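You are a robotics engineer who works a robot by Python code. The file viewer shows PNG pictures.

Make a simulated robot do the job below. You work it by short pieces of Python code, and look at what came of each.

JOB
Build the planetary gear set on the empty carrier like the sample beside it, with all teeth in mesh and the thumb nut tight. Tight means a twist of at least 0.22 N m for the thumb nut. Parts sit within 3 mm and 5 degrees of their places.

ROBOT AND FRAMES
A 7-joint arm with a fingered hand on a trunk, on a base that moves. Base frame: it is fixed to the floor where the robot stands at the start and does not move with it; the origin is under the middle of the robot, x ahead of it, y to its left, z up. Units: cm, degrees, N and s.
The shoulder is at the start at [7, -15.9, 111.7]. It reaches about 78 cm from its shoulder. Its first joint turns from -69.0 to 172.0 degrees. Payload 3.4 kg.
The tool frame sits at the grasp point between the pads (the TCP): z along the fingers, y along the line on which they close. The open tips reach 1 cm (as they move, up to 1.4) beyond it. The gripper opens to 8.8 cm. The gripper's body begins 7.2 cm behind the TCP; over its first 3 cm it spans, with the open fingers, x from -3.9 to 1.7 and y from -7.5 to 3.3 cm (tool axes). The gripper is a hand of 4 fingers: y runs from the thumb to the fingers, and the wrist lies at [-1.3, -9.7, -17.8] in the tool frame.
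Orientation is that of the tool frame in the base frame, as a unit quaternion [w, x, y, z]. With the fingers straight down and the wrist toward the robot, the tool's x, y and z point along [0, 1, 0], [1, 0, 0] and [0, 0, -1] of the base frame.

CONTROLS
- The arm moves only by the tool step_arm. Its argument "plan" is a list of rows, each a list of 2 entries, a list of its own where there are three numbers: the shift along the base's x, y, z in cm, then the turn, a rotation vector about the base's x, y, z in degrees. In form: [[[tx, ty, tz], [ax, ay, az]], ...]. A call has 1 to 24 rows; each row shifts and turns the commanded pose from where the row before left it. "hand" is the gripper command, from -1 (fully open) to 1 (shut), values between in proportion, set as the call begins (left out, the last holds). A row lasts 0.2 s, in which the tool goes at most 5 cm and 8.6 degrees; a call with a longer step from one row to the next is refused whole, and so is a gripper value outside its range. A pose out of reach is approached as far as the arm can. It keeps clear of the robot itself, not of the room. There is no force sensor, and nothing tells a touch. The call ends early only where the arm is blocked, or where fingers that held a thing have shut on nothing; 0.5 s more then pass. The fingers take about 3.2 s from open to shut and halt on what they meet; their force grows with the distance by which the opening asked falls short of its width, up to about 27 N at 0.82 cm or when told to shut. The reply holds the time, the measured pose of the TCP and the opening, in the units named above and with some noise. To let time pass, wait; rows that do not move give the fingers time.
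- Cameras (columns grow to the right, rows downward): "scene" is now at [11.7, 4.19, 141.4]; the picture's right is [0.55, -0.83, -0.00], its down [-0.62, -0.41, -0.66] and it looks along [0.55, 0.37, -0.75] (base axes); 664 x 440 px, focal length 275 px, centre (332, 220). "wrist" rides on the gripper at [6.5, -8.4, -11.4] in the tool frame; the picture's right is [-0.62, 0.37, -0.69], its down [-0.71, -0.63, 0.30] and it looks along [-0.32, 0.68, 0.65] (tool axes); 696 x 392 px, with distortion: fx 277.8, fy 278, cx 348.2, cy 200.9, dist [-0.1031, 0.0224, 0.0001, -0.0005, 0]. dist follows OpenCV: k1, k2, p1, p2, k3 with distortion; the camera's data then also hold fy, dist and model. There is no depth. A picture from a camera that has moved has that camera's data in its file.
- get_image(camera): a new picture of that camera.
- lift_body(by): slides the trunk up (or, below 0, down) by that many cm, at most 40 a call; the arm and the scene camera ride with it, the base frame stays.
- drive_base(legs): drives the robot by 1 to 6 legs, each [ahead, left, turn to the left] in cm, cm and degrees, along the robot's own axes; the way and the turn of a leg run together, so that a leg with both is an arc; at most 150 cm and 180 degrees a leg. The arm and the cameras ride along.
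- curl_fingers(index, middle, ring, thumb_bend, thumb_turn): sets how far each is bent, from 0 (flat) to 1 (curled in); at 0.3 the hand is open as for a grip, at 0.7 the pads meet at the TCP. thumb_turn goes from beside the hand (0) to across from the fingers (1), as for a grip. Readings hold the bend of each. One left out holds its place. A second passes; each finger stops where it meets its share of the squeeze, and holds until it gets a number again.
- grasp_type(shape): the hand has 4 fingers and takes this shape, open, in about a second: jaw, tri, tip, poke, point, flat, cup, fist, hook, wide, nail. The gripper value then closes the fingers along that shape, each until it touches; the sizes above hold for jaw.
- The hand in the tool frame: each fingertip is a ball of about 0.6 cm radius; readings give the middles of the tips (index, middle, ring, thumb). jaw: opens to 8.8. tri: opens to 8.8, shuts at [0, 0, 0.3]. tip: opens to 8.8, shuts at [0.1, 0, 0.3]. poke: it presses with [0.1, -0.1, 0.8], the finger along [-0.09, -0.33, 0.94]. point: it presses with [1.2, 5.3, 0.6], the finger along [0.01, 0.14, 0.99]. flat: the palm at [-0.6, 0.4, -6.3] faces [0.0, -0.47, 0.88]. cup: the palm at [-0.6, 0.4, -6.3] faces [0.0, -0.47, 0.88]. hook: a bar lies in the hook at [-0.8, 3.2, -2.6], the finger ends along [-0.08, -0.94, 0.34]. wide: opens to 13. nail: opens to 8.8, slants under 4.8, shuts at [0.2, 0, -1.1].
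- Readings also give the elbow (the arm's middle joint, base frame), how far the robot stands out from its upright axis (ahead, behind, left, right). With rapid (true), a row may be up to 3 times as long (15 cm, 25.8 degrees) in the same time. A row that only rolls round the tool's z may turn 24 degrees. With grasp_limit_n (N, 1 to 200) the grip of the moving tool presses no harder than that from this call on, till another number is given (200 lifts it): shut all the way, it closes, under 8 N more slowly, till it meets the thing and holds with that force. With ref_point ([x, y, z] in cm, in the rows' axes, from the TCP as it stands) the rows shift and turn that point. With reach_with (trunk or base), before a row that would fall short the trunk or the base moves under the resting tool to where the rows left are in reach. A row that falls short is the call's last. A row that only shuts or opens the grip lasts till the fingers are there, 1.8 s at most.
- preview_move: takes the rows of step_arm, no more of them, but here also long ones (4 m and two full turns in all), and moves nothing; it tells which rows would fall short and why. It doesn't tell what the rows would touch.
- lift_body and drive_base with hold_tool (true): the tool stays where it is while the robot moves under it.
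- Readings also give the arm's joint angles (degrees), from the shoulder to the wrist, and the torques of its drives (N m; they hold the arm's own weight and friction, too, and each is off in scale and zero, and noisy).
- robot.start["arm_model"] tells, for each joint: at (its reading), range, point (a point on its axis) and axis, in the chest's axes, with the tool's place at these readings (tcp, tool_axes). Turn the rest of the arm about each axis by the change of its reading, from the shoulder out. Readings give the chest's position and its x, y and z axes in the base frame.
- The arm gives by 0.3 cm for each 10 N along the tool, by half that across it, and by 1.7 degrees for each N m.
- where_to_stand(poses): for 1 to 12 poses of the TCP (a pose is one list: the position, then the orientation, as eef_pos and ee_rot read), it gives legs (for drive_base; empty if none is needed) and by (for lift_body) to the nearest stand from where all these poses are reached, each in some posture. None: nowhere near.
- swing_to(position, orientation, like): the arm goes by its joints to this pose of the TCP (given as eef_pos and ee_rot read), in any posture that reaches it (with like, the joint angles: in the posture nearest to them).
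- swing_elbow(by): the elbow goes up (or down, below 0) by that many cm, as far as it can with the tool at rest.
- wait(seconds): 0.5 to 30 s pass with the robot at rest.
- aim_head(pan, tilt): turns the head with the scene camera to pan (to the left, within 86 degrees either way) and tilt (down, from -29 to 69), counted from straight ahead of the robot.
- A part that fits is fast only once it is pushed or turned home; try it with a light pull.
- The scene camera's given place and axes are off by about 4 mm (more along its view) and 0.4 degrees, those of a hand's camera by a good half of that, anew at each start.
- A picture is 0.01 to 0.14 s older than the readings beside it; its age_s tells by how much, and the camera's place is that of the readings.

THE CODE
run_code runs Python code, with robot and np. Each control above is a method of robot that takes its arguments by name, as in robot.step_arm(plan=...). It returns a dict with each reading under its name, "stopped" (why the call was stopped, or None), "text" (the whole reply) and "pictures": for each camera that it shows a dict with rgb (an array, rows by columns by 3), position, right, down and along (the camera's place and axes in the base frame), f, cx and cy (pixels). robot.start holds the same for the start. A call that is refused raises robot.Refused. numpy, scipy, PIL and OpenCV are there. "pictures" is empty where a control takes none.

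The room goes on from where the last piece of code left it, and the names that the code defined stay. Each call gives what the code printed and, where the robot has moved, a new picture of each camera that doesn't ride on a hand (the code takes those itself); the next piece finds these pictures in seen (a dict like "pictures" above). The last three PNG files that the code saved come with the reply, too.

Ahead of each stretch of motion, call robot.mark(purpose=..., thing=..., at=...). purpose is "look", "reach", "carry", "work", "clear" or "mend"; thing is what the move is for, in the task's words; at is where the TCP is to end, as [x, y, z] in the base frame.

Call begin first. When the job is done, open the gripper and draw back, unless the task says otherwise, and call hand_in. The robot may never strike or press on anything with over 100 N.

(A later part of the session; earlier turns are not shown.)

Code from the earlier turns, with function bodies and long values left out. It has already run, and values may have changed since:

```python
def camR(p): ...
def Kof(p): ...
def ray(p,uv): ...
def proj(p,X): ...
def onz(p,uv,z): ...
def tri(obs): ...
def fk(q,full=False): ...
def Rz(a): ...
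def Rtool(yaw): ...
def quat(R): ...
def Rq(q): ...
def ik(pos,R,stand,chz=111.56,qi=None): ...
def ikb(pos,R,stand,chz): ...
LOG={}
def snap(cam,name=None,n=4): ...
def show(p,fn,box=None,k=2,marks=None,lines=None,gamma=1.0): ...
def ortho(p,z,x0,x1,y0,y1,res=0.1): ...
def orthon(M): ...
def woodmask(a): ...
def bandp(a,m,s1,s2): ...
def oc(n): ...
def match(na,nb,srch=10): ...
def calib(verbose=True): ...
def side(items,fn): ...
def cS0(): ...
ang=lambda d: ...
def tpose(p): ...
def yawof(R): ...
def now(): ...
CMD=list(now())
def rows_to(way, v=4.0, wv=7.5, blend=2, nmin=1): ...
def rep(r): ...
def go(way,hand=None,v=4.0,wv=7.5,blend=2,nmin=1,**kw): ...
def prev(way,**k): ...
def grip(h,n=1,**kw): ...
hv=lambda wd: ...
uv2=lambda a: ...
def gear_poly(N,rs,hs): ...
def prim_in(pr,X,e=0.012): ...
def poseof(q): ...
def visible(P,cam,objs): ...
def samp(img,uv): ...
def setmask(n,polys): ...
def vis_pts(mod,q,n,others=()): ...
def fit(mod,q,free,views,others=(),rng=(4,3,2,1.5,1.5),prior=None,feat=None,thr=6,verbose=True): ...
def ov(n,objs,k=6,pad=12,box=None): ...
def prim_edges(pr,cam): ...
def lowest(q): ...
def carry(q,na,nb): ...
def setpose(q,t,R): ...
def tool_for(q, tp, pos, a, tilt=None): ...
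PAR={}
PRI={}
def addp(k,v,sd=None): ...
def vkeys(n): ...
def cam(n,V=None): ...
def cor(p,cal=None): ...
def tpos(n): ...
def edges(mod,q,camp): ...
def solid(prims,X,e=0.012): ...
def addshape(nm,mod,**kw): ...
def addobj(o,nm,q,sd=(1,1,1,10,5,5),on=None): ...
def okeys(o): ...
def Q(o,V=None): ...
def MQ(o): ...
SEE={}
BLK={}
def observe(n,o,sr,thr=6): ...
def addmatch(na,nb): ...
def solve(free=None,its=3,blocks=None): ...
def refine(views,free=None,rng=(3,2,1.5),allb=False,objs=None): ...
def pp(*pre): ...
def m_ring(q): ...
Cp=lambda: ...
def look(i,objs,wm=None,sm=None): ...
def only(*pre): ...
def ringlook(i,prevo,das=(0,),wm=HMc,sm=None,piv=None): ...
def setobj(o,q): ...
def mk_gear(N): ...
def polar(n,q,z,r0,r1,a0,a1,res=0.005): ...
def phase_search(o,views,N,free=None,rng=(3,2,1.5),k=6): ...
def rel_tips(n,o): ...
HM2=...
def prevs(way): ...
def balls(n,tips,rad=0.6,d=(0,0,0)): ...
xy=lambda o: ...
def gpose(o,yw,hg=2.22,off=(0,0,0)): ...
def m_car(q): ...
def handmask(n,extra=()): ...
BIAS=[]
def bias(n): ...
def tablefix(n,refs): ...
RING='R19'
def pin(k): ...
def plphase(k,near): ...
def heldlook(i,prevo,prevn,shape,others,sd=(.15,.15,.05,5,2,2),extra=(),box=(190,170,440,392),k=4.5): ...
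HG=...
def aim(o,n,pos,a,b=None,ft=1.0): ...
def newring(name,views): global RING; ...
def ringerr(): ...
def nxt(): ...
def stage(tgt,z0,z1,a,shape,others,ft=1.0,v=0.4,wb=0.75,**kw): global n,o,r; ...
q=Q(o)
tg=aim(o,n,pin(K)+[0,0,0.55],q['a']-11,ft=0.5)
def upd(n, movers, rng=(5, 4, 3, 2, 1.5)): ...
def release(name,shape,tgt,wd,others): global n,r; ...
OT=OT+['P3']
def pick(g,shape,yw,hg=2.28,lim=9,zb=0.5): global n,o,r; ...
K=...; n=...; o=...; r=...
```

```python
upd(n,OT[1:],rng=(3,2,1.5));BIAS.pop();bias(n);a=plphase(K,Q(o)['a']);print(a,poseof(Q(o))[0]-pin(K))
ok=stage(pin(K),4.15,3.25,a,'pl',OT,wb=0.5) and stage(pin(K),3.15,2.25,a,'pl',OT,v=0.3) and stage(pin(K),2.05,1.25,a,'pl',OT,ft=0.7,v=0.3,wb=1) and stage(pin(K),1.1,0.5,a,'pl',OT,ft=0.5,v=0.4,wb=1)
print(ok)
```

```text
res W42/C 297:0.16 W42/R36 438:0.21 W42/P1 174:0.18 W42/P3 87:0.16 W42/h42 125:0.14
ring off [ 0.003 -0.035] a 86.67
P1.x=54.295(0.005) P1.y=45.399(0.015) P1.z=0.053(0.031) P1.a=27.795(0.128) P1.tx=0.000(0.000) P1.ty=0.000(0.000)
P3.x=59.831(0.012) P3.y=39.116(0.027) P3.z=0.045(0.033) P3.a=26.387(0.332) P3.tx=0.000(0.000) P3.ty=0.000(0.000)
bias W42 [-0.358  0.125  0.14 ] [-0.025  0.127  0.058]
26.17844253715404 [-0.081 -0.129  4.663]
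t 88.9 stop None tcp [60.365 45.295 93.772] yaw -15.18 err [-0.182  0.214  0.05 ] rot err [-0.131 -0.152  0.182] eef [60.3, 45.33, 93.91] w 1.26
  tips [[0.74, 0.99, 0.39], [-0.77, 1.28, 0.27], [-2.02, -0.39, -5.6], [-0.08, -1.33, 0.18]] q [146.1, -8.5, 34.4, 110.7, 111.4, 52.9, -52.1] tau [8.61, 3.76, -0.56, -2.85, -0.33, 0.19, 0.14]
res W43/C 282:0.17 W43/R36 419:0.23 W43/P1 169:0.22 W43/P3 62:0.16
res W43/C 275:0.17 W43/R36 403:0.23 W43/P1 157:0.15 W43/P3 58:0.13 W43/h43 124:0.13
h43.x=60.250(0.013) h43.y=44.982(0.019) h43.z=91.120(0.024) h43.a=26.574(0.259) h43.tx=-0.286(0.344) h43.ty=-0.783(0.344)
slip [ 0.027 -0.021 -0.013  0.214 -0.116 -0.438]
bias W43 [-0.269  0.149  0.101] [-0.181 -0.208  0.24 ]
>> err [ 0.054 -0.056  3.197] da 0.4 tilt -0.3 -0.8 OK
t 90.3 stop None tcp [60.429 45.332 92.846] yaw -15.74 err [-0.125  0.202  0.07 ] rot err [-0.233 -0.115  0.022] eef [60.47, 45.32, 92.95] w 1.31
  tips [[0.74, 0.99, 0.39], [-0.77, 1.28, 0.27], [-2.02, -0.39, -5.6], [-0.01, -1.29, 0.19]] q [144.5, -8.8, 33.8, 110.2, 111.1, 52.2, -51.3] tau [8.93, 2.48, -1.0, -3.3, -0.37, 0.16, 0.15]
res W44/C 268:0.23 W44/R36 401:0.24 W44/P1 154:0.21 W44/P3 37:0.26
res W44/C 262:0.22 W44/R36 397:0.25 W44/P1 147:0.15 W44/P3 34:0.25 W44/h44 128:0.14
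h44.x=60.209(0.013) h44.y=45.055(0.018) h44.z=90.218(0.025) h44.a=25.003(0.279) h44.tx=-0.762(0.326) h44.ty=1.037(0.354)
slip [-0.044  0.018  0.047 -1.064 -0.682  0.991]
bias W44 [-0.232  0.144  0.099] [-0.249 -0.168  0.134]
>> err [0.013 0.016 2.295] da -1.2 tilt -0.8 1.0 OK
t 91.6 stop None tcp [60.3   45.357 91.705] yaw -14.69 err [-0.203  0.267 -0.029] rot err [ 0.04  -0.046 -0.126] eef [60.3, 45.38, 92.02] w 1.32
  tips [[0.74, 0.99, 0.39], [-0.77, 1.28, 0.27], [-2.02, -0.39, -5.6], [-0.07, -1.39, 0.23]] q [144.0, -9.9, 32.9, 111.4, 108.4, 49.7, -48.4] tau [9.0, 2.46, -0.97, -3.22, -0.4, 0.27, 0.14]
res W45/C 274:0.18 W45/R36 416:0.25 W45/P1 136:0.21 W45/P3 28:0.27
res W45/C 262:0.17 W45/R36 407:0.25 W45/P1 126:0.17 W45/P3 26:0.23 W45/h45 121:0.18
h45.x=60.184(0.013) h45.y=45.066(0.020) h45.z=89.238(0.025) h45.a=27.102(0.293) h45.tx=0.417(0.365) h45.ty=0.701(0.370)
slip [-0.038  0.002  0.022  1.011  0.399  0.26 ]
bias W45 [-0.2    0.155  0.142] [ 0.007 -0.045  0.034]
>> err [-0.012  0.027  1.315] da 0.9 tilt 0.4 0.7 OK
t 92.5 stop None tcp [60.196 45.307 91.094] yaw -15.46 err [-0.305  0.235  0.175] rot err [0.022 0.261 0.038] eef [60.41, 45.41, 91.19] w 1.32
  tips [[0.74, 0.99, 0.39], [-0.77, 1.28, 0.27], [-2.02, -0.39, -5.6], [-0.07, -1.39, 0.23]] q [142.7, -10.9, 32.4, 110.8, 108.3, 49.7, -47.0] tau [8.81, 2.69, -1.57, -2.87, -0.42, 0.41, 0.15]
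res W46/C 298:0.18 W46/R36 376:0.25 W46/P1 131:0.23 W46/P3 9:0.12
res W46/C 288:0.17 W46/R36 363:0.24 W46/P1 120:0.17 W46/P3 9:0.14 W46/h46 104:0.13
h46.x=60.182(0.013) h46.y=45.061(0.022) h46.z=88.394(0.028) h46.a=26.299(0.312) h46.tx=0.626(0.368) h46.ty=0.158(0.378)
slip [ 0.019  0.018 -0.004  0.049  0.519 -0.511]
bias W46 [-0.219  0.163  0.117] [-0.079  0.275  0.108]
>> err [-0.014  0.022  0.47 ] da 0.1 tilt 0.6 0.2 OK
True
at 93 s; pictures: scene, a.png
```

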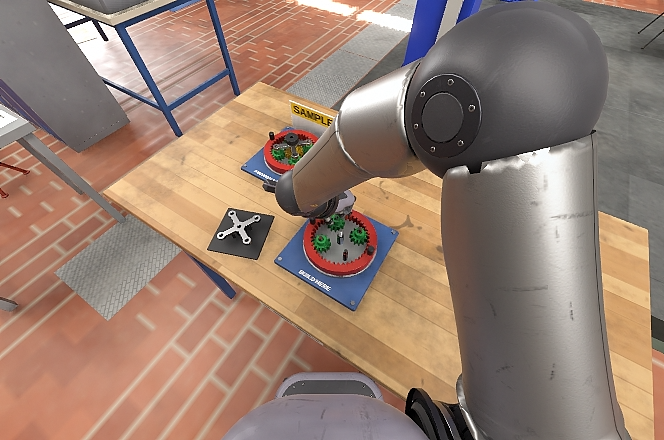

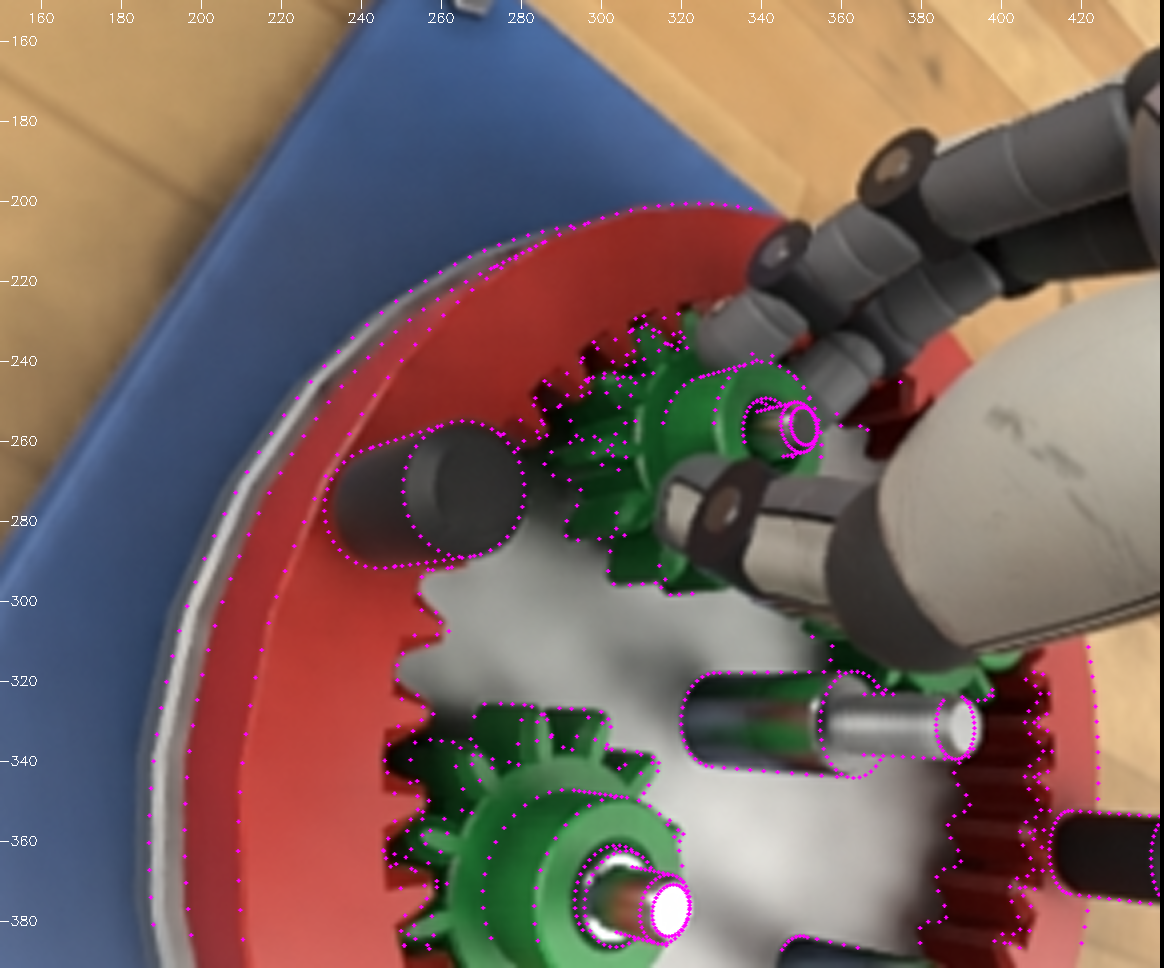

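```python
release('P0','pl',pin(K),3.1,OT);OT=OT+['P0']
if PAR['P0.z']<0.2:
    r=go([(CMD[0]+[0,0,5.5],CMD[1])],v=2.5,blend=1)
    robot.mark(purpose='reach',thing='planet gear',at=gpose('g1',-25)[0].tolist())
    r=robot.drive_base(legs=[[-9.25,12.75,-13.6]]);print(r['text'])
    CMD[:]=now()
    i=nxt();look(i,OT,HM2);upd(f'S{i}',OT[1:],rng=(4,3,2,1.5));pp(f'S{i}.')
    SEE[f'S{i}']+=['g1','sun']
    side([ov(f'S{i}',[MQ(b) for b in OT],7,5),ov(f'S{i}',[MQ('g1')],10,10),ov(f'S{i}',[MQ('sun')],10,10)],'a.png')
```

```text
t 93.8 stop None tcp [60.236 45.285 91.065] yaw -15.46 err [-0.266  0.213  0.146] rot err [0.016 0.257 0.03 ] eef [60.46, 45.38, 91.17] w 2.97
  tips [[0.82, 2.12, 0.26], [-0.65, 2.11, 0.31], [-2.15, -0.58, -4.78], [-0.04, -2.17, 0.3]] q [142.7, -10.9, 32.4, 110.8, 108.2, 49.7, -47.0] tau [9.21, 3.11, -0.64, -2.61, -0.18, 0.25, 0.07]
res W47/C 312:0.21 W47/R36 431:0.34 W47/P1 143:0.25
res W47/C 244:0.20 W47/R36 368:0.25 W47/P1 121:0.16 W47/P0 126:0.22
ring off [-0.005 -0.023] a 86.65
P1.x=54.296(0.005) P1.y=45.391(0.018) P1.z=-0.002(0.027) P1.a=27.719(0.147) P1.tx=0.000(0.000) P1.ty=0.000(0.000)
P3.x=59.831(0.012) P3.y=39.116(0.027) P3.z=0.045(0.033) P3.a=26.387(0.332) P3.tx=0.000(0.000) P3.ty=0.000(0.000)
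P0.x=60.197(0.013) P0.y=45.053(0.019) P0.z=0.043(0.027) P0.a=27.678(0.238) P0.tx=0.000(0.000) P0.ty=0.000(0.000)
t 95.1 stop None tcp [60.3   45.275 96.37 ] yaw -15.48 err [-0.202  0.203 -0.049] rot err [-0.024  0.178  0.014] eef [60.27, 45.28, 96.54] w 3.06
  tips [[0.82, 2.12, 0.26], [-0.65, 2.11, 0.31], [-2.16, -0.56, -4.69], [-0.04, -2.17, 0.3]] q [149.3, -5.9, 36.0, 110.9, 113.7, 55.1, -55.3] tau [9.23, 3.22, -0.62, -2.77, -0.15, 0.23, 0.05]
time: 96.6
eef_pos: [50.94, 43.44, 96.39]
ee_rot: [-0.004, 0.863, 0.506, -0.005]
width: 3.06
shape: tri
bend: [0.56, 0.56, 0.95, 0.56, 1.0]
fingertips: [[0.82, 2.12, 0.26], [-0.65, 2.11, 0.31], [-2.16, -0.56, -4.69], [-0.04, -2.17, 0.3]]
joint angles: [149.3, -5.9, 36.0, 111.0, 113.7, 55.1, -55.3]
joint torques: [8.82, 2.88, -0.23, -3.19, -0.21, 0.21, 0.08]
elbow: [31.48, 28.02, 134.57]
trunk travel left (down, up): [-73.9, 10.1]
robot x, y, heading: [6.49, 33.56, 14.5]
stands out: [50.1, 24.4, 24.7, 26.4]
chest position: [6.5, 33.2, 111.65]
chest axes: [[0.9675, 0.2529, -0.0017], [-0.2529, 0.9675, 0.0018], [0.0021, -0.0013, 1.0]]
head pan, tilt: [0.0, 56.1]
res S48/C 353:0.10 S48/R36 462:0.09 S48/P1 90:0.14 S48/P3 114:0.10 S48/P0 87:0.11
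ring off [-0.006  0.012] a 87.31
P1.x=54.263(0.029) P1.y=45.430(0.024) P1.z=0.246(0.072) P1.a=28.763(1.784) P1.tx=0.000(0.000) P1.ty=0.000(0.000)
P3.x=59.834(0.030) P3.y=39.117(0.023) P3.z=0.071(0.060) P3.a=26.430(1.615) P3.tx=0.000(0.000) P3.ty=0.000(0.000)
P0.x=60.198(0.030) P0.y=45.029(0.026) P0.z=-0.022(0.074) P0.a=27.774(1.888) P0.tx=0.000(0.000) P0.ty=0.000(0.000)
S48.0=0.017(0.017) S48.1=-0.015(0.016) S48.2=0.008(0.019) S48.3=-0.013(0.017) S48.4=-0.022(0.015) S48.5=-0.011(0.018)
at 97 s; pictures: scene, b.png, a.png
```

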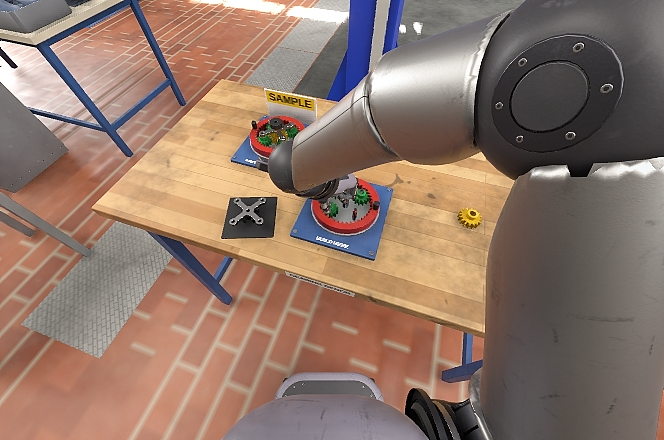

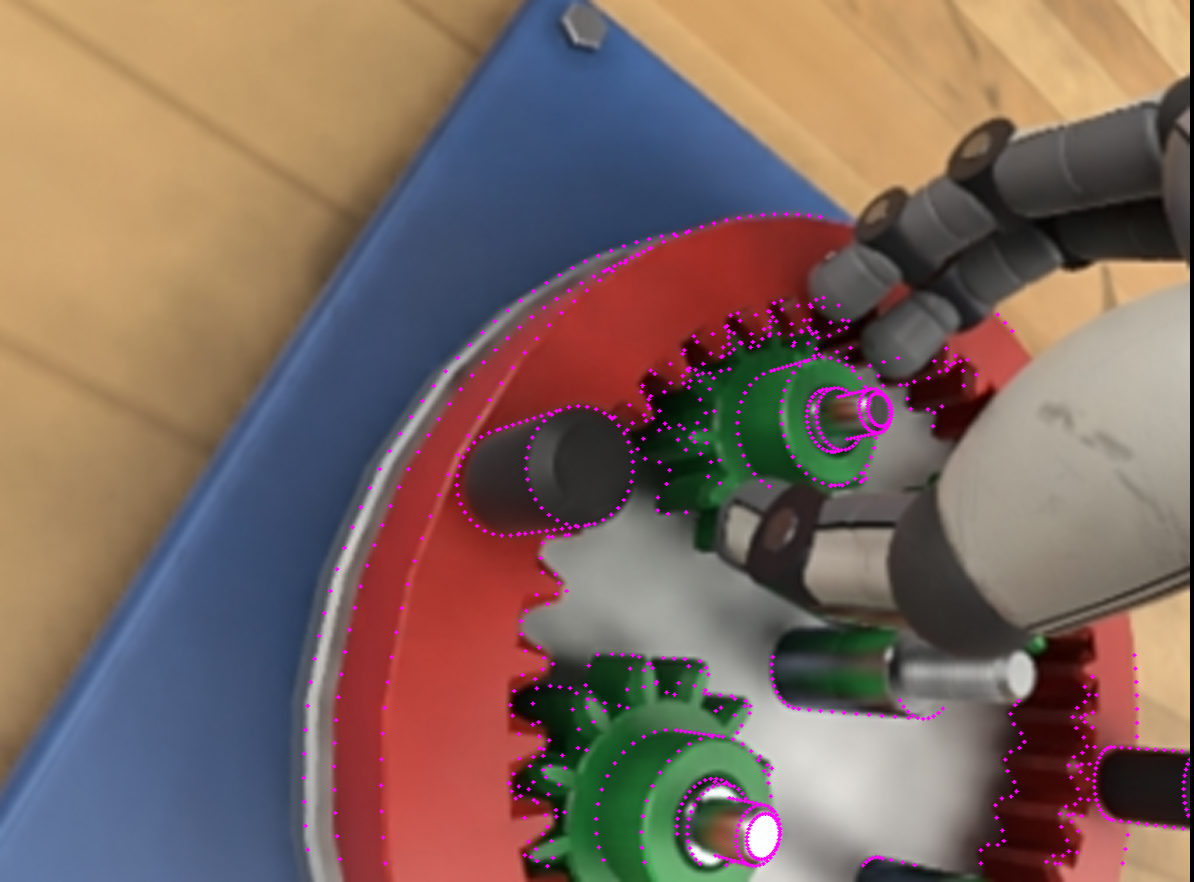

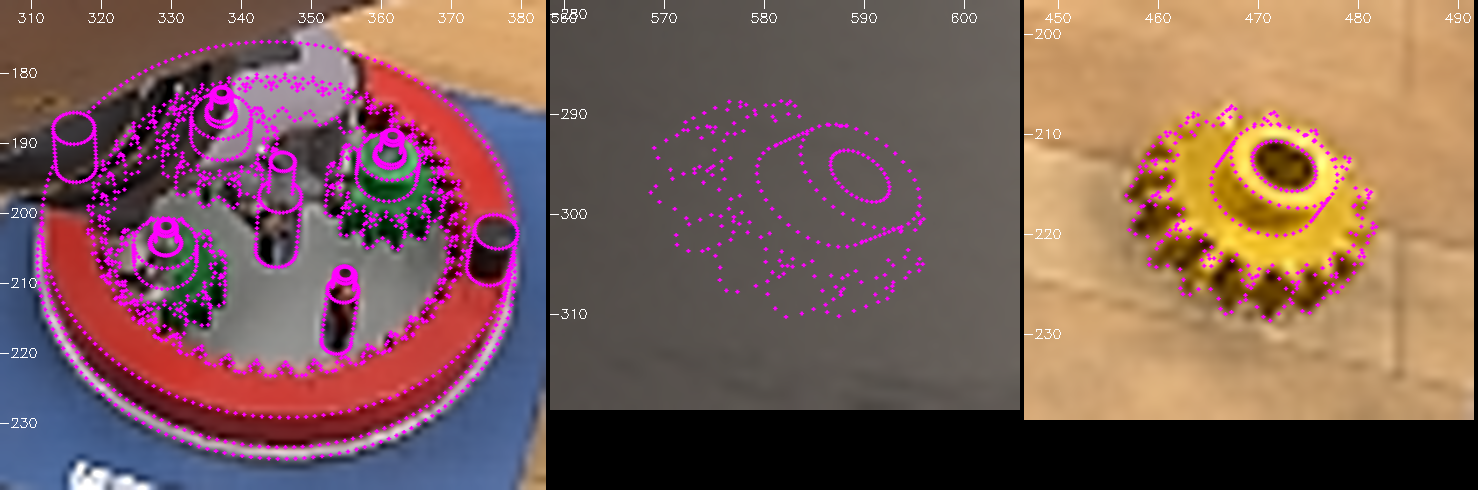

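```python
for b in list(BLK):
    if b[0]=='S48': BLK.pop(b)
SEE['S48']=['sun'];SEE['W47']=list(OT)
refine(['W48'],only('W48'),rng=(6,4,3))
refine(['W47','W48'],only('W47','W48',*OT[1:]),rng=(4,3,2,1.5));ringerr();pp('P0.','P1.','P3.')
print(CMD)
b=np.array([-0.22,0.2,0.08]);CMD[0]=(tpos('W48')[0]-Rz(-14)@b);CMD[1]=tpos('W48')[1]
G,Rg=gpose('g1',-34,hg=2.28,off=(0,0.03,0))
way=[(np.array([56,28,96.5]),Rtool(-30)),(np.array([55,6,95.5]),Rtool(-32)),(G+[0.2,-0.2,4.0],Rg)]
t=prevs(way+[(G,Rg)]);print(t)
if t.startswith('every'):
    r=go(way,v=4,blend=2)
    i=nxt();n=f'W{i}';look(i,['g1']);handmask(n);SEE[f'S{i}']=list(OT)+['sun']
    tablefix(n,['W0','S0',f'S{i}'])
    refine([n,'S0'],only(n,'g1'),rng=(6,5,4,3,2,1.5),objs=['g1']);pp('g1.');bias(n)
    side([ov(n,[MQ('g1')],7,20),ov(f'S{i}',[MQ(b) for b in OT],7,5)],'a.png')
```

```text
res W48/C 702:0.22 W48/R36 747:0.33 W48/P1 245:0.63 W48/P3 211:0.28 W48/P0 234:0.25
res W47/C 243:0.20 W47/R36 367:0.24 W47/P1 120:0.14 W47/P0 126:0.24 W48/C 413:0.14 W48/R36 551:0.21 W48/P1 166:0.13 W48/P3 170:0.16 W48/P0 173:0.15
ring off [-0.003 -0.023] a 86.62
P0.x=60.212(0.010) P0.y=45.021(0.010) P0.z=0.006(0.016) P0.a=27.533(0.160) P0.tx=0.000(0.000) P0.ty=0.000(0.000)
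P1.x=54.297(0.005) P1.y=45.388(0.009) P1.z=-0.008(0.014) P1.a=27.672(0.110) P1.tx=0.000(0.000) P1.ty=0.000(0.000)
P3.x=59.815(0.019) P3.y=39.113(0.021) P3.z=0.040(0.027) P3.a=26.160(0.301) P3.tx=0.000(0.000) P3.ty=0.000(0.000)
[array([50.801, 43.38 , 96.432]), array([[ 0.488,  0.873, -0.013],
       [ 0.873, -0.488,  0.002],
       [-0.005, -0.012, -1.   ]])]
every row is in reach
t 101.1 stop None tcp [47.028 -8.232 92.653] yaw -33.85 err [-0.462  0.436  0.11 ] rot err [0.172 0.122 0.146] eef [47.22, -8.28, 92.78] w 3.06
  tips [[0.82, 2.12, 0.26], [-0.65, 2.11, 0.31], [-2.16, -0.56, -4.69], [-0.04, -2.17, 0.3]] q [169.7, 26.1, -59.2, 124.3, -34.1, 9.4, 20.2] tau [3.24, -8.78, -0.91, -2.33, 0.12, 0.5, 0.09]
res W49/g1 213:0.14 S0/g1 171:0.06
g1.x=47.280(0.006) g1.y=-8.456(0.009) g1.z=0.000(0.000) g1.a=0.548(0.151) g1.tx=0.000(0.000) g1.ty=0.000(0.000)
bias W49 [-0.396  0.29   0.186] [0.13  0.093 0.145]
at 101 s; pictures: scene, a.png
```

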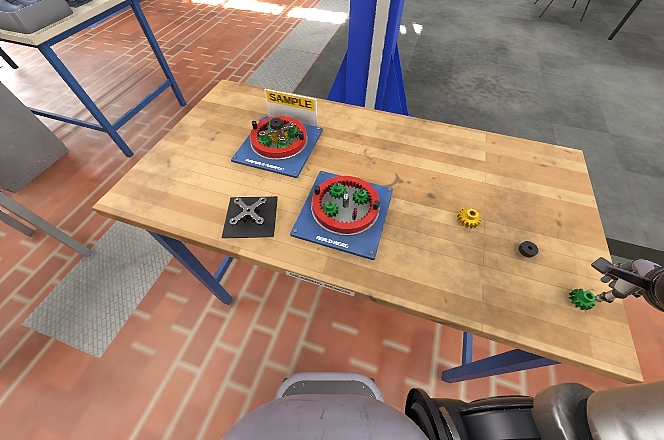

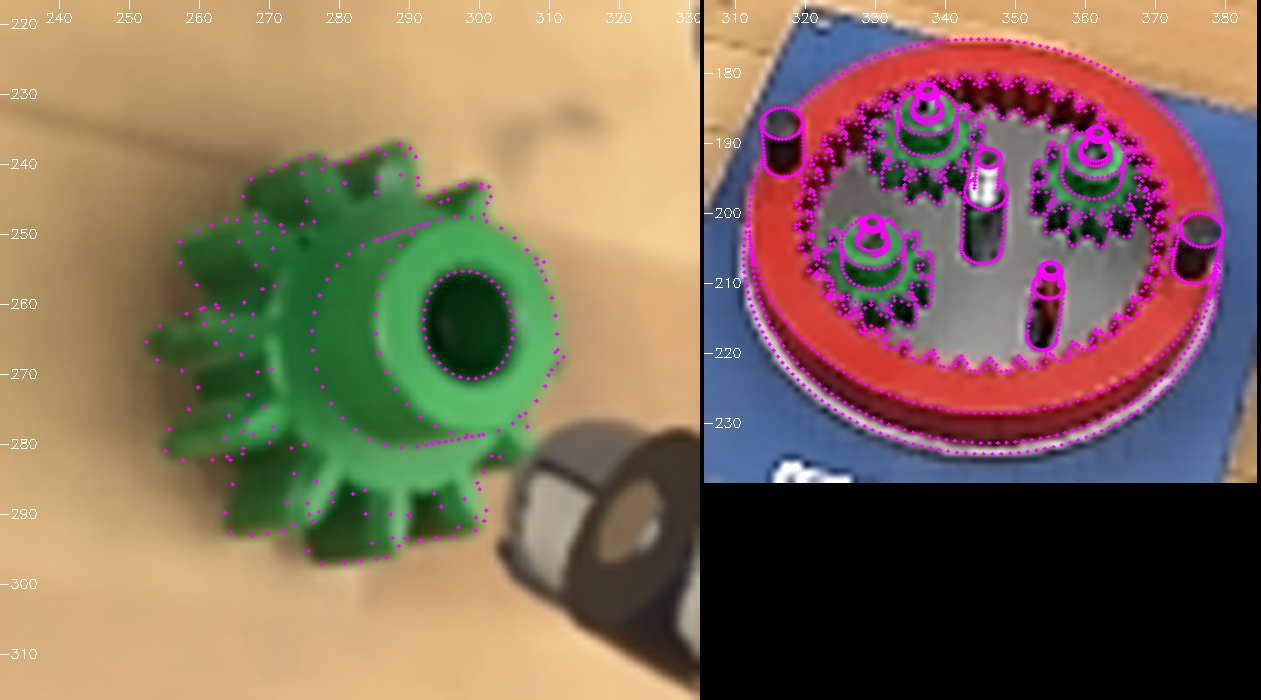

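```python
if pick('g1','pl',-34,zb=0.8):
    K=2;a=plphase(K,Q(o)['a']+26)
    H_=aim(o,n,pin(K)+[0,0,4.6],a,BIAS[-1][2],ft=0.5)
    way=[(CMD[0]+[0.3,0.3,3],CMD[1]),(np.array([55,6,95.5]),Rtool(-24)),(np.array([56,27,97]),H_[1]),(H_[0]+[0.3,-2,2.0],H_[1]),(H_[0]+[0,0,1.2],H_[1]),H_];t=prevs(way+[(H_[0]-[0,0,4.3],H_[1])]);print(t)
    if t.startswith('every'):
        robot.mark(purpose='carry',thing='planet gear',at=(H_[0]-[0,0,4.1]).tolist())
        r=go(way,v=3.8,blend=1.5)
        o,n=heldlook(nxt(),o,n,'pl',OT,box=(150,150,440,392),k=4);print(poseof(Q(o))[0]-pin(K),a)
show(LOG['S49'],'c.png',(280,262,360,302),12)
```

```text
t 102.5 stop None tcp [47.343 -8.244 88.536] yaw -33.84 err [-0.248  0.552  0.163] rot err [0.154 0.112 0.161] eef [47.24, -8.23, 88.67] w 3.06
  tips [[0.82, 2.12, 0.26], [-0.65, 2.11, 0.31], [-2.16, -0.56, -4.69], [-0.04, -2.17, 0.3]] q [160.8, 30.7, -56.9, 123.0, -31.0, 17.2, 19.5] tau [4.34, -7.75, -1.45, -2.31, 0.11, 0.49, 0.07]
res W50/g1 160:0.15
bias W50 [-0.306  0.429  0.249] [0.155 0.114 0.169]
>> at grip [0.03  0.109 0.08 ]
t 104.1 stop None tcp [47.344 -8.235 88.537] yaw -33.84 err [-0.247  0.561  0.164] rot err [0.151 0.104 0.156] eef [47.24, -8.23, 88.67] w 1.24
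  tips [[0.68, 1.09, 0.28], [-0.76, 1.38, 0.39], [-2.06, -0.55, -5.11], [0.04, -1.34, 0.3]] q [160.8, 30.7, -56.9, 123.0, -31.0, 17.3, 19.5] tau [4.54, -8.56, -1.36, -2.35, 0.03, 0.41, 0.07]
res W51/h51 124:0.13
h51.x=47.172(0.011) h51.y=-8.500(0.017) h51.z=85.979(0.021) h51.a=1.810(0.292) h51.tx=0.053(0.354) h51.ty=0.254(0.325)
bias W51 [-0.285  0.441  0.211] [0.151 0.078 0.165]
every row is in reach
t 109.6 stop None tcp [53.712 39.688 95.012] yaw -8.53 err [-0.53   0.471  0.094] rot err [ 0.023  0.069 -0.104] eef [53.92, 39.88, 95.04] w 1.31
  tips [[0.66, 1.07, 0.24], [-0.69, 1.28, 0.27], [-2.02, -0.4, -5.48], [-0.08, -1.25, 0.16]] q [156.4, -12.0, 18.9, 119.4, -74.0, -23.7, 112.9] tau [9.01, 2.87, -2.2, -3.05, -0.18, -0.08, 0.09]
res W52/C 368:0.23 W52/R36 576:0.21 W52/P1 177:0.21 W52/P3 132:0.23 W52/P0 200:0.24
res W52/C 353:0.21 W52/R36 559:0.20 W52/P1 170:0.18 W52/P3 125:0.22 W52/P0 193:0.22 W52/h52 125:0.12
h52.x=53.772(0.016) h52.y=39.527(0.017) h52.z=92.537(0.026) h52.a=30.296(0.285) h52.tx=0.580(0.311) h52.ty=-0.666(0.360)
slip [-0.006  0.016  0.052  3.067  0.859 -0.599]
bias W52 [-0.421  0.492  0.169] [-0.194 -0.081  0.005]
[-0.133  0.054  4.614] 27.38971743869795
at 110 s; pictures: scene, b.png, a.png, c.png
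```

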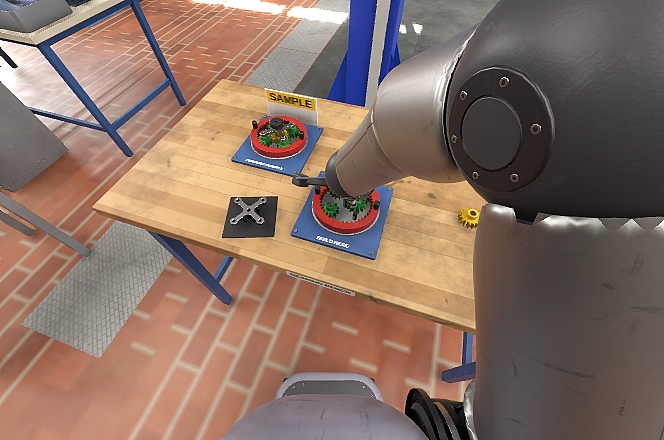

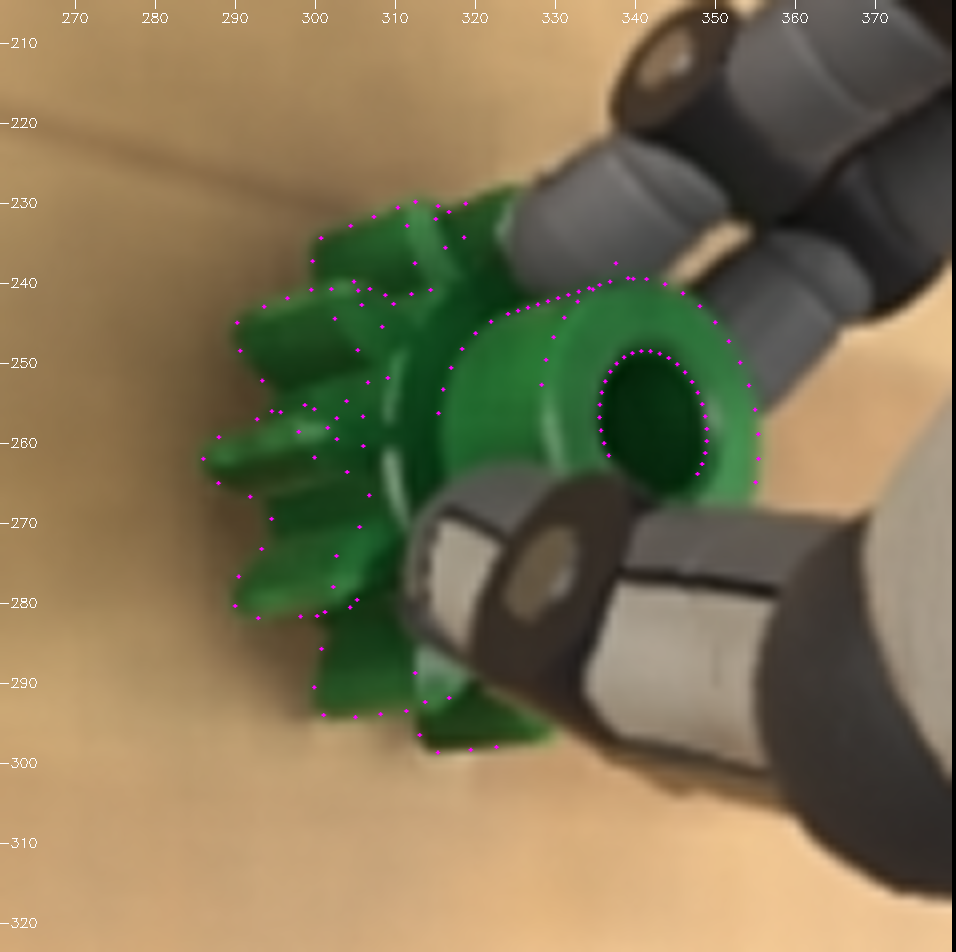

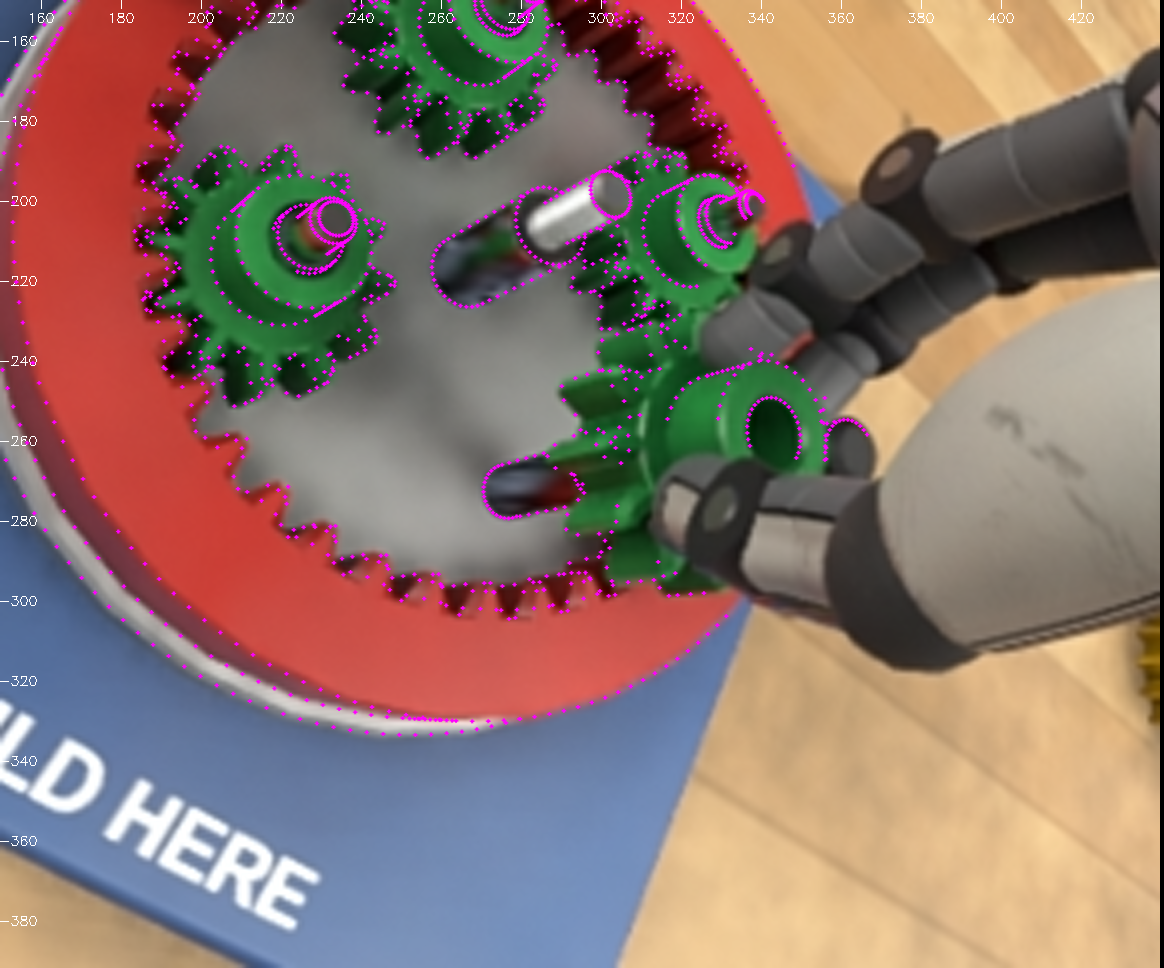

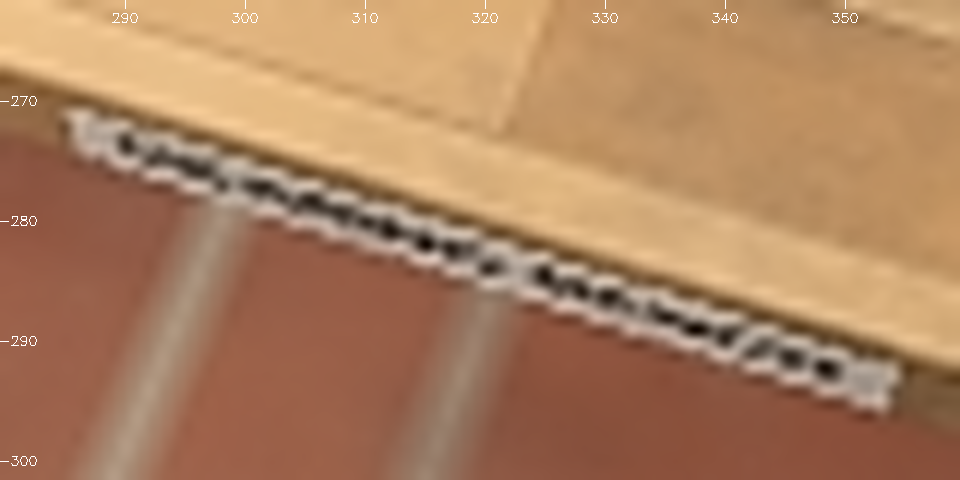

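```python
a=27.2
ok=stage(pin(K),4.15,3.25,a,'pl',OT,wb=0.5) and stage(pin(K),3.15,2.25,a,'pl',OT,v=0.3) and stage(pin(K),2.05,1.25,a,'pl',OT,ft=0.7,v=0.3,wb=1) and stage(pin(K),1.1,0.5,a,'pl',OT,ft=0.5,v=0.4,wb=1)
print(ok)
```

```text
t 111.0 stop None tcp [54.103 39.535 93.838] yaw -11.53 err [-0.243  0.325  0.286] rot err [ 0.023 -0.123 -0.01 ] eef [54.08, 39.63, 93.94] w 1.3
  tips [[0.66, 1.07, 0.24], [-0.69, 1.28, 0.27], [-2.02, -0.4, -5.48], [-0.04, -1.43, 0.2]] q [151.6, -7.9, 21.4, 117.7, -79.3, -30.6, 118.0] tau [8.62, 2.32, -1.18, -3.16, -0.25, -0.33, 0.17]
res W53/C 395:0.22 W53/R36 584:0.23 W53/P1 179:0.21 W53/P3 133:0.25 W53/P0 207:0.24
res W53/C 373:0.20 W53/R36 559:0.24 W53/P1 171:0.20 W53/P3 126:0.25 W53/P0 199:0.25 W53/h53 127:0.14
h53.x=53.997(0.014) h53.y=39.335(0.017) h53.z=91.292(0.025) h53.a=27.454(0.273) h53.tx=-0.153(0.308) h53.ty=-0.532(0.343)
slip [ 0.006  0.002  0.021  0.184 -0.18  -0.421]
bias W53 [-0.272  0.327  0.267] [-0.172 -0.182  0.067]
>> err [ 0.093 -0.138  3.369] da 0.3 tilt -0.2 -0.5 OK
t 112.3 stop None tcp [54.105 39.653 92.639] yaw -11.94 err [-0.211  0.354  0.207] rot err [ 0.151  0.1   -0.169] eef [54.09, 39.71, 92.64] w 1.24
  tips [[0.82, 1.01, 0.32], [-0.69, 1.28, 0.27], [-2.02, -0.4, -5.48], [0.12, -1.29, 0.27]] q [149.8, -8.8, 20.7, 117.1, -79.8, -29.6, 119.5] tau [8.79, 1.74, -2.34, -3.41, -0.27, -0.3, 0.06]
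res W54/C 369:0.24 W54/R36 610:0.23 W54/P1 191:0.17 W54/P3 120:0.25 W54/P0 206:0.25
res W54/C 352:0.22 W54/R36 579:0.25 W54/P1 186:0.16 W54/P3 106:0.22 W54/P0 199:0.25 W54/h54 128:0.15
h54.x=53.891(0.014) h54.y=39.473(0.016) h54.z=90.183(0.024) h54.a=24.818(0.275) h54.tx=-0.159(0.290) h54.ty=1.420(0.350)
slip [-0.046  0.064 -0.001 -2.2   -0.311  1.172]
bias W54 [-0.265  0.297  0.278] [-0.031  0.063 -0.116]
>> err [-0.013 -0.     2.259] da -2.4 tilt -0.2 1.4 OK
t 113.9 stop None tcp [54.11  39.737 91.646] yaw -9.42 err [-0.17   0.439  0.22 ] rot err [ 0.257  0.404 -0.035] eef [54.07, 39.71, 91.62] w 1.23
  tips [[0.82, 1.01, 0.32], [-0.69, 1.28, 0.27], [-2.02, -0.4, -5.48], [0.02, -1.26, 0.27]] q [148.2, -8.0, 20.7, 118.4, -88.7, -29.1, 125.8] tau [9.59, 1.49, -1.69, -2.31, -0.24, -0.3, 0.06]
res W55/C 398:0.22 W55/R36 588:0.25 W55/P1 198:0.21 W55/P3 77:0.33 W55/P0 207:0.25
res W55/C 377:0.19 W55/R36 562:0.25 W55/P1 192:0.19 W55/P3 70:0.30 W55/P0 203:0.24 W55/h55 121:0.16
h55.x=53.891(0.019) h55.y=39.489(0.017) h55.z=89.133(0.026) h55.a=27.739(0.310) h55.tx=-0.635(0.314) h55.ty=0.455(0.407)
slip [ 0.009 -0.05   0.007  0.297 -0.652 -0.25 ]
bias W55 [-0.277  0.361  0.231] [0.024 0.326 0.115]
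>> err [-0.013  0.015  1.21 ] da 0.5 tilt -0.6 0.5 OK
t 115.0 stop None tcp [54.073 39.71  90.909] yaw -10.01 err [-0.213  0.442  0.192] rot err [ 0.124  0.173 -0.081] eef [53.95, 39.68, 90.94] w 1.23
  tips [[0.82, 1.01, 0.32], [-0.69, 1.28, 0.27], [-2.02, -0.4, -5.48], [0.02, -1.26, 0.27]] q [147.2, -9.5, 20.2, 118.4, -90.9, -28.6, 129.6] tau [8.86, 1.9, -2.18, -2.66, -0.3, -0.31, 0.16]
res W56/C 404:0.26 W56/R36 571:0.24 W56/P1 180:0.17 W56/P3 59:0.29 W56/P0 211:0.24
res W56/C 384:0.24 W56/R36 547:0.25 W56/P1 176:0.18 W56/P3 55:0.26 W56/P0 206:0.25 W56/h56 111:0.12
h56.x=53.904(0.024) h56.y=39.489(0.018) h56.z=88.361(0.029) h56.a=27.298(0.370) h56.tx=-0.916(0.318) h56.ty=-0.271(0.448)
slip [ 0.003 -0.015  0.018  0.106 -0.513 -0.274]
bias W56 [-0.291  0.395  0.148] [-0.047  0.082  0.11 ]
>> err [-0.001  0.016  0.438] da 0.1 tilt -0.9 -0.3 OK
True
at 115 s; pictures: scene, a.png
```

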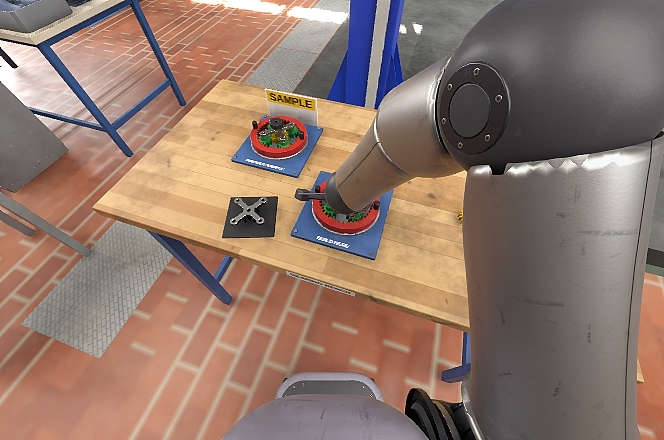

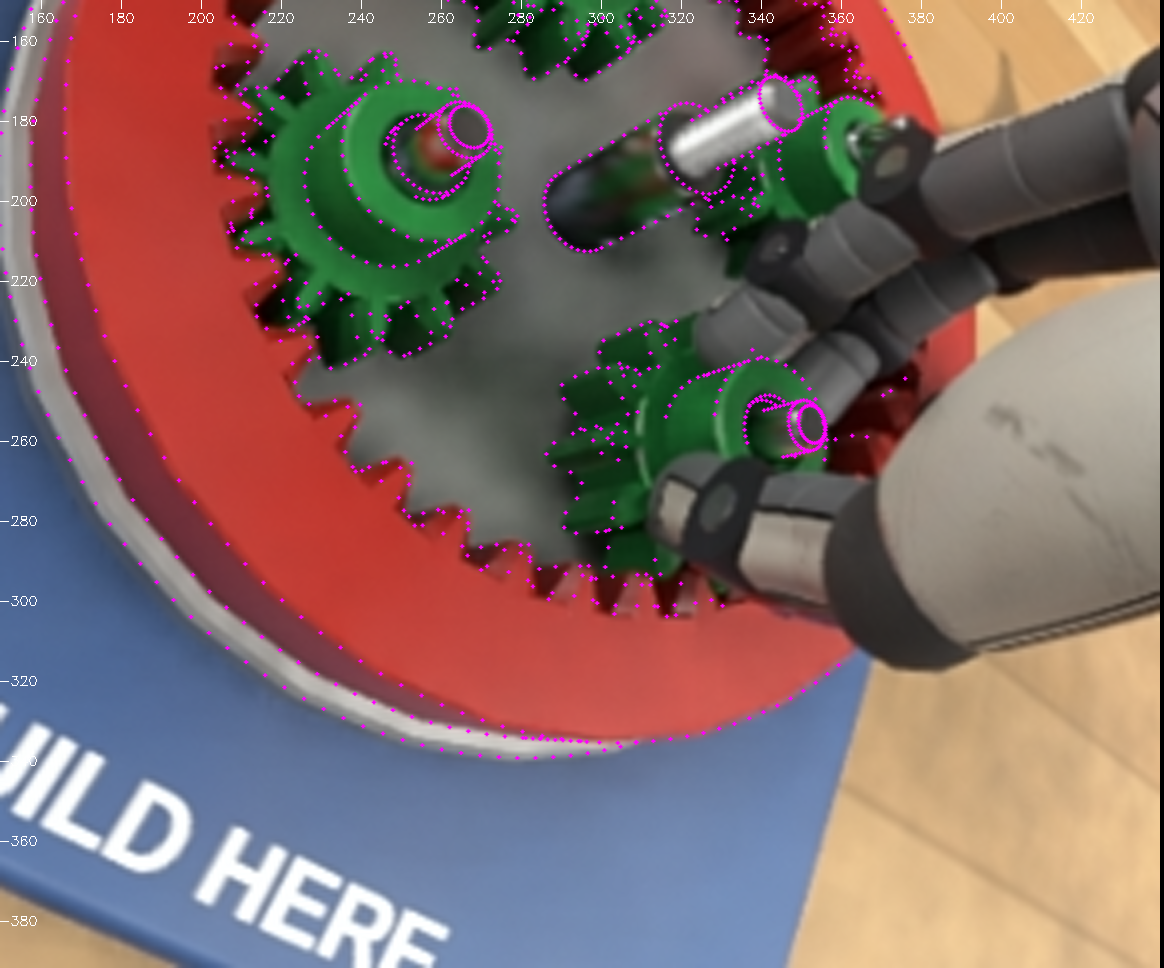

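```python
release('P2','pl',pin(K),3.1,OT);OT=OT+['P2']
if PAR['P2.z']<0.2:
    G,Rg=gpose('sun',-6,hg=2.28,off=(0,0.03,0))
    way=[(CMD[0]+[0,0,4.0],CMD[1]),(np.array([56,30,96]),Rg),(G+[-1,3,6],Rg),(G+[0.28,-0.35,3.3],Rg)]
    t=prevs(way+[(G,Rg)]);print(t)
    if t.startswith('every'):
        robot.mark(purpose='reach',thing='sun gear',at=G.tolist())
        r=go(way,v=3.5,blend=1.2,hand=hv(3.6))
        i=nxt();n=f'W{i}';look(i,['sun']);handmask(n);SEE[f'S{i}']=list(OT)
        tablefix(n,['W21','S21','W49','S49'])
        refine([n],only(n),rng=(5,4,3),objs=['sun'])
        refine([n,'S1','S0','S19','S49'],only(n,'sun','sun:'),rng=(3,2,2,1.5),objs=['sun']);pp('sun.','sun:');bias(n)
        side([ov(n,[MQ('sun')],7,20),ov(f'S{i}',[MQ(b) for b in OT],7,5)],'a.png')
```

```text
t 116.7 stop None tcp [54.123 39.665 90.942] yaw -9.96 err [-0.163  0.397  0.225] rot err [ 0.12   0.154 -0.038] eef [54.0, 39.63, 90.97] w 3.12
  tips [[0.82, 2.07, 0.23], [-0.68, 2.03, 0.29], [-2.08, -0.64, -4.57], [-0.02, -2.3, 0.26]] q [147.2, -9.4, 20.1, 118.4, -91.0, -28.5, 129.5] tau [9.06, 2.07, -1.23, -2.64, -0.12, -0.26, 0.13]
res W57/C 534:0.26 W57/R36 643:0.26 W57/P1 217:0.25 W57/P3 66:0.24 W57/P0 230:0.25
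res W57/C 413:0.20 W57/R36 554:0.24 W57/P1 187:0.19 W57/P3 53:0.18 W57/P0 200:0.21 W57/P2 147:0.16
ring off [ 0.018 -0.02 ] a 86.32
P1.x=54.289(0.012) P1.y=45.408(0.006) P1.z=0.050(0.021) P1.a=27.429(0.116) P1.tx=0.000(0.000) P1.ty=0.000(0.000)
P3.x=59.822(0.025) P3.y=39.121(0.016) P3.z=0.031(0.027) P3.a=26.398(0.447) P3.tx=0.000(0.000) P3.ty=0.000(0.000)
P0.x=60.183(0.020) P0.y=45.018(0.007) P0.z=0.051(0.020) P0.a=27.174(0.171) P0.tx=0.000(0.000) P0.ty=0.000(0.000)
P2.x=53.918(0.014) P2.y=39.492(0.014) P2.z=0.061(0.024) P2.a=26.389(0.197) P2.tx=0.000(0.000) P2.ty=0.000(0.000)
every row is in reach
t 120.1 stop None tcp [61.901 12.972 91.971] yaw -6.18 err [-0.25   0.351  0.128] rot err [ 0.092 -0.017 -0.175] eef [61.98, 13.04, 92.23] w 3.56
  tips [[0.8, 2.41, 0.29], [-0.75, 2.42, 0.38], [-2.08, -0.64, -4.57], [0.0, -2.29, 0.36]] q [154.1, 29.2, -13.8, 114.4, -117.5, -13.0, 102.2] tau [8.72, -6.36, 0.32, -2.69, 0.0, 0.02, 0.1]
res W58/sun 302:0.35
res W58/sun 259:0.17 S1/sun 194:0.07 S0/sun 140:0.07 S19/sun 190:0.06 S49/sun 174:0.07
sun.x=61.891(0.015) sun.y=13.003(0.012) sun.z=0.000(0.000) sun.a=-6.813(0.085) sun.tx=0.000(0.000) sun.ty=0.000(0.000)
sun:r0=2.087(0.009) sun:r2=2.641(0.008) sun:h0=0.275(0.015) sun:h1=0.233(0.011) sun:h2=0.086(0.012) sun:cb=0.210(0.032) sun:h=1.619(0.029) sun:ch=0.226(0.014) sun:r3=2.548(0.012) sun:h3=0.133(0.010) sun:h4=0.052(0.010) sun:rh=1.206(0.005) sun:hh=2.736(0.027) sun:ri=0.716(0.005)
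bias W58 [-0.212  0.339  0.253] [ 0.179 -0.011 -0.196]
at 120 s; pictures: scene, b.png, a.png
```

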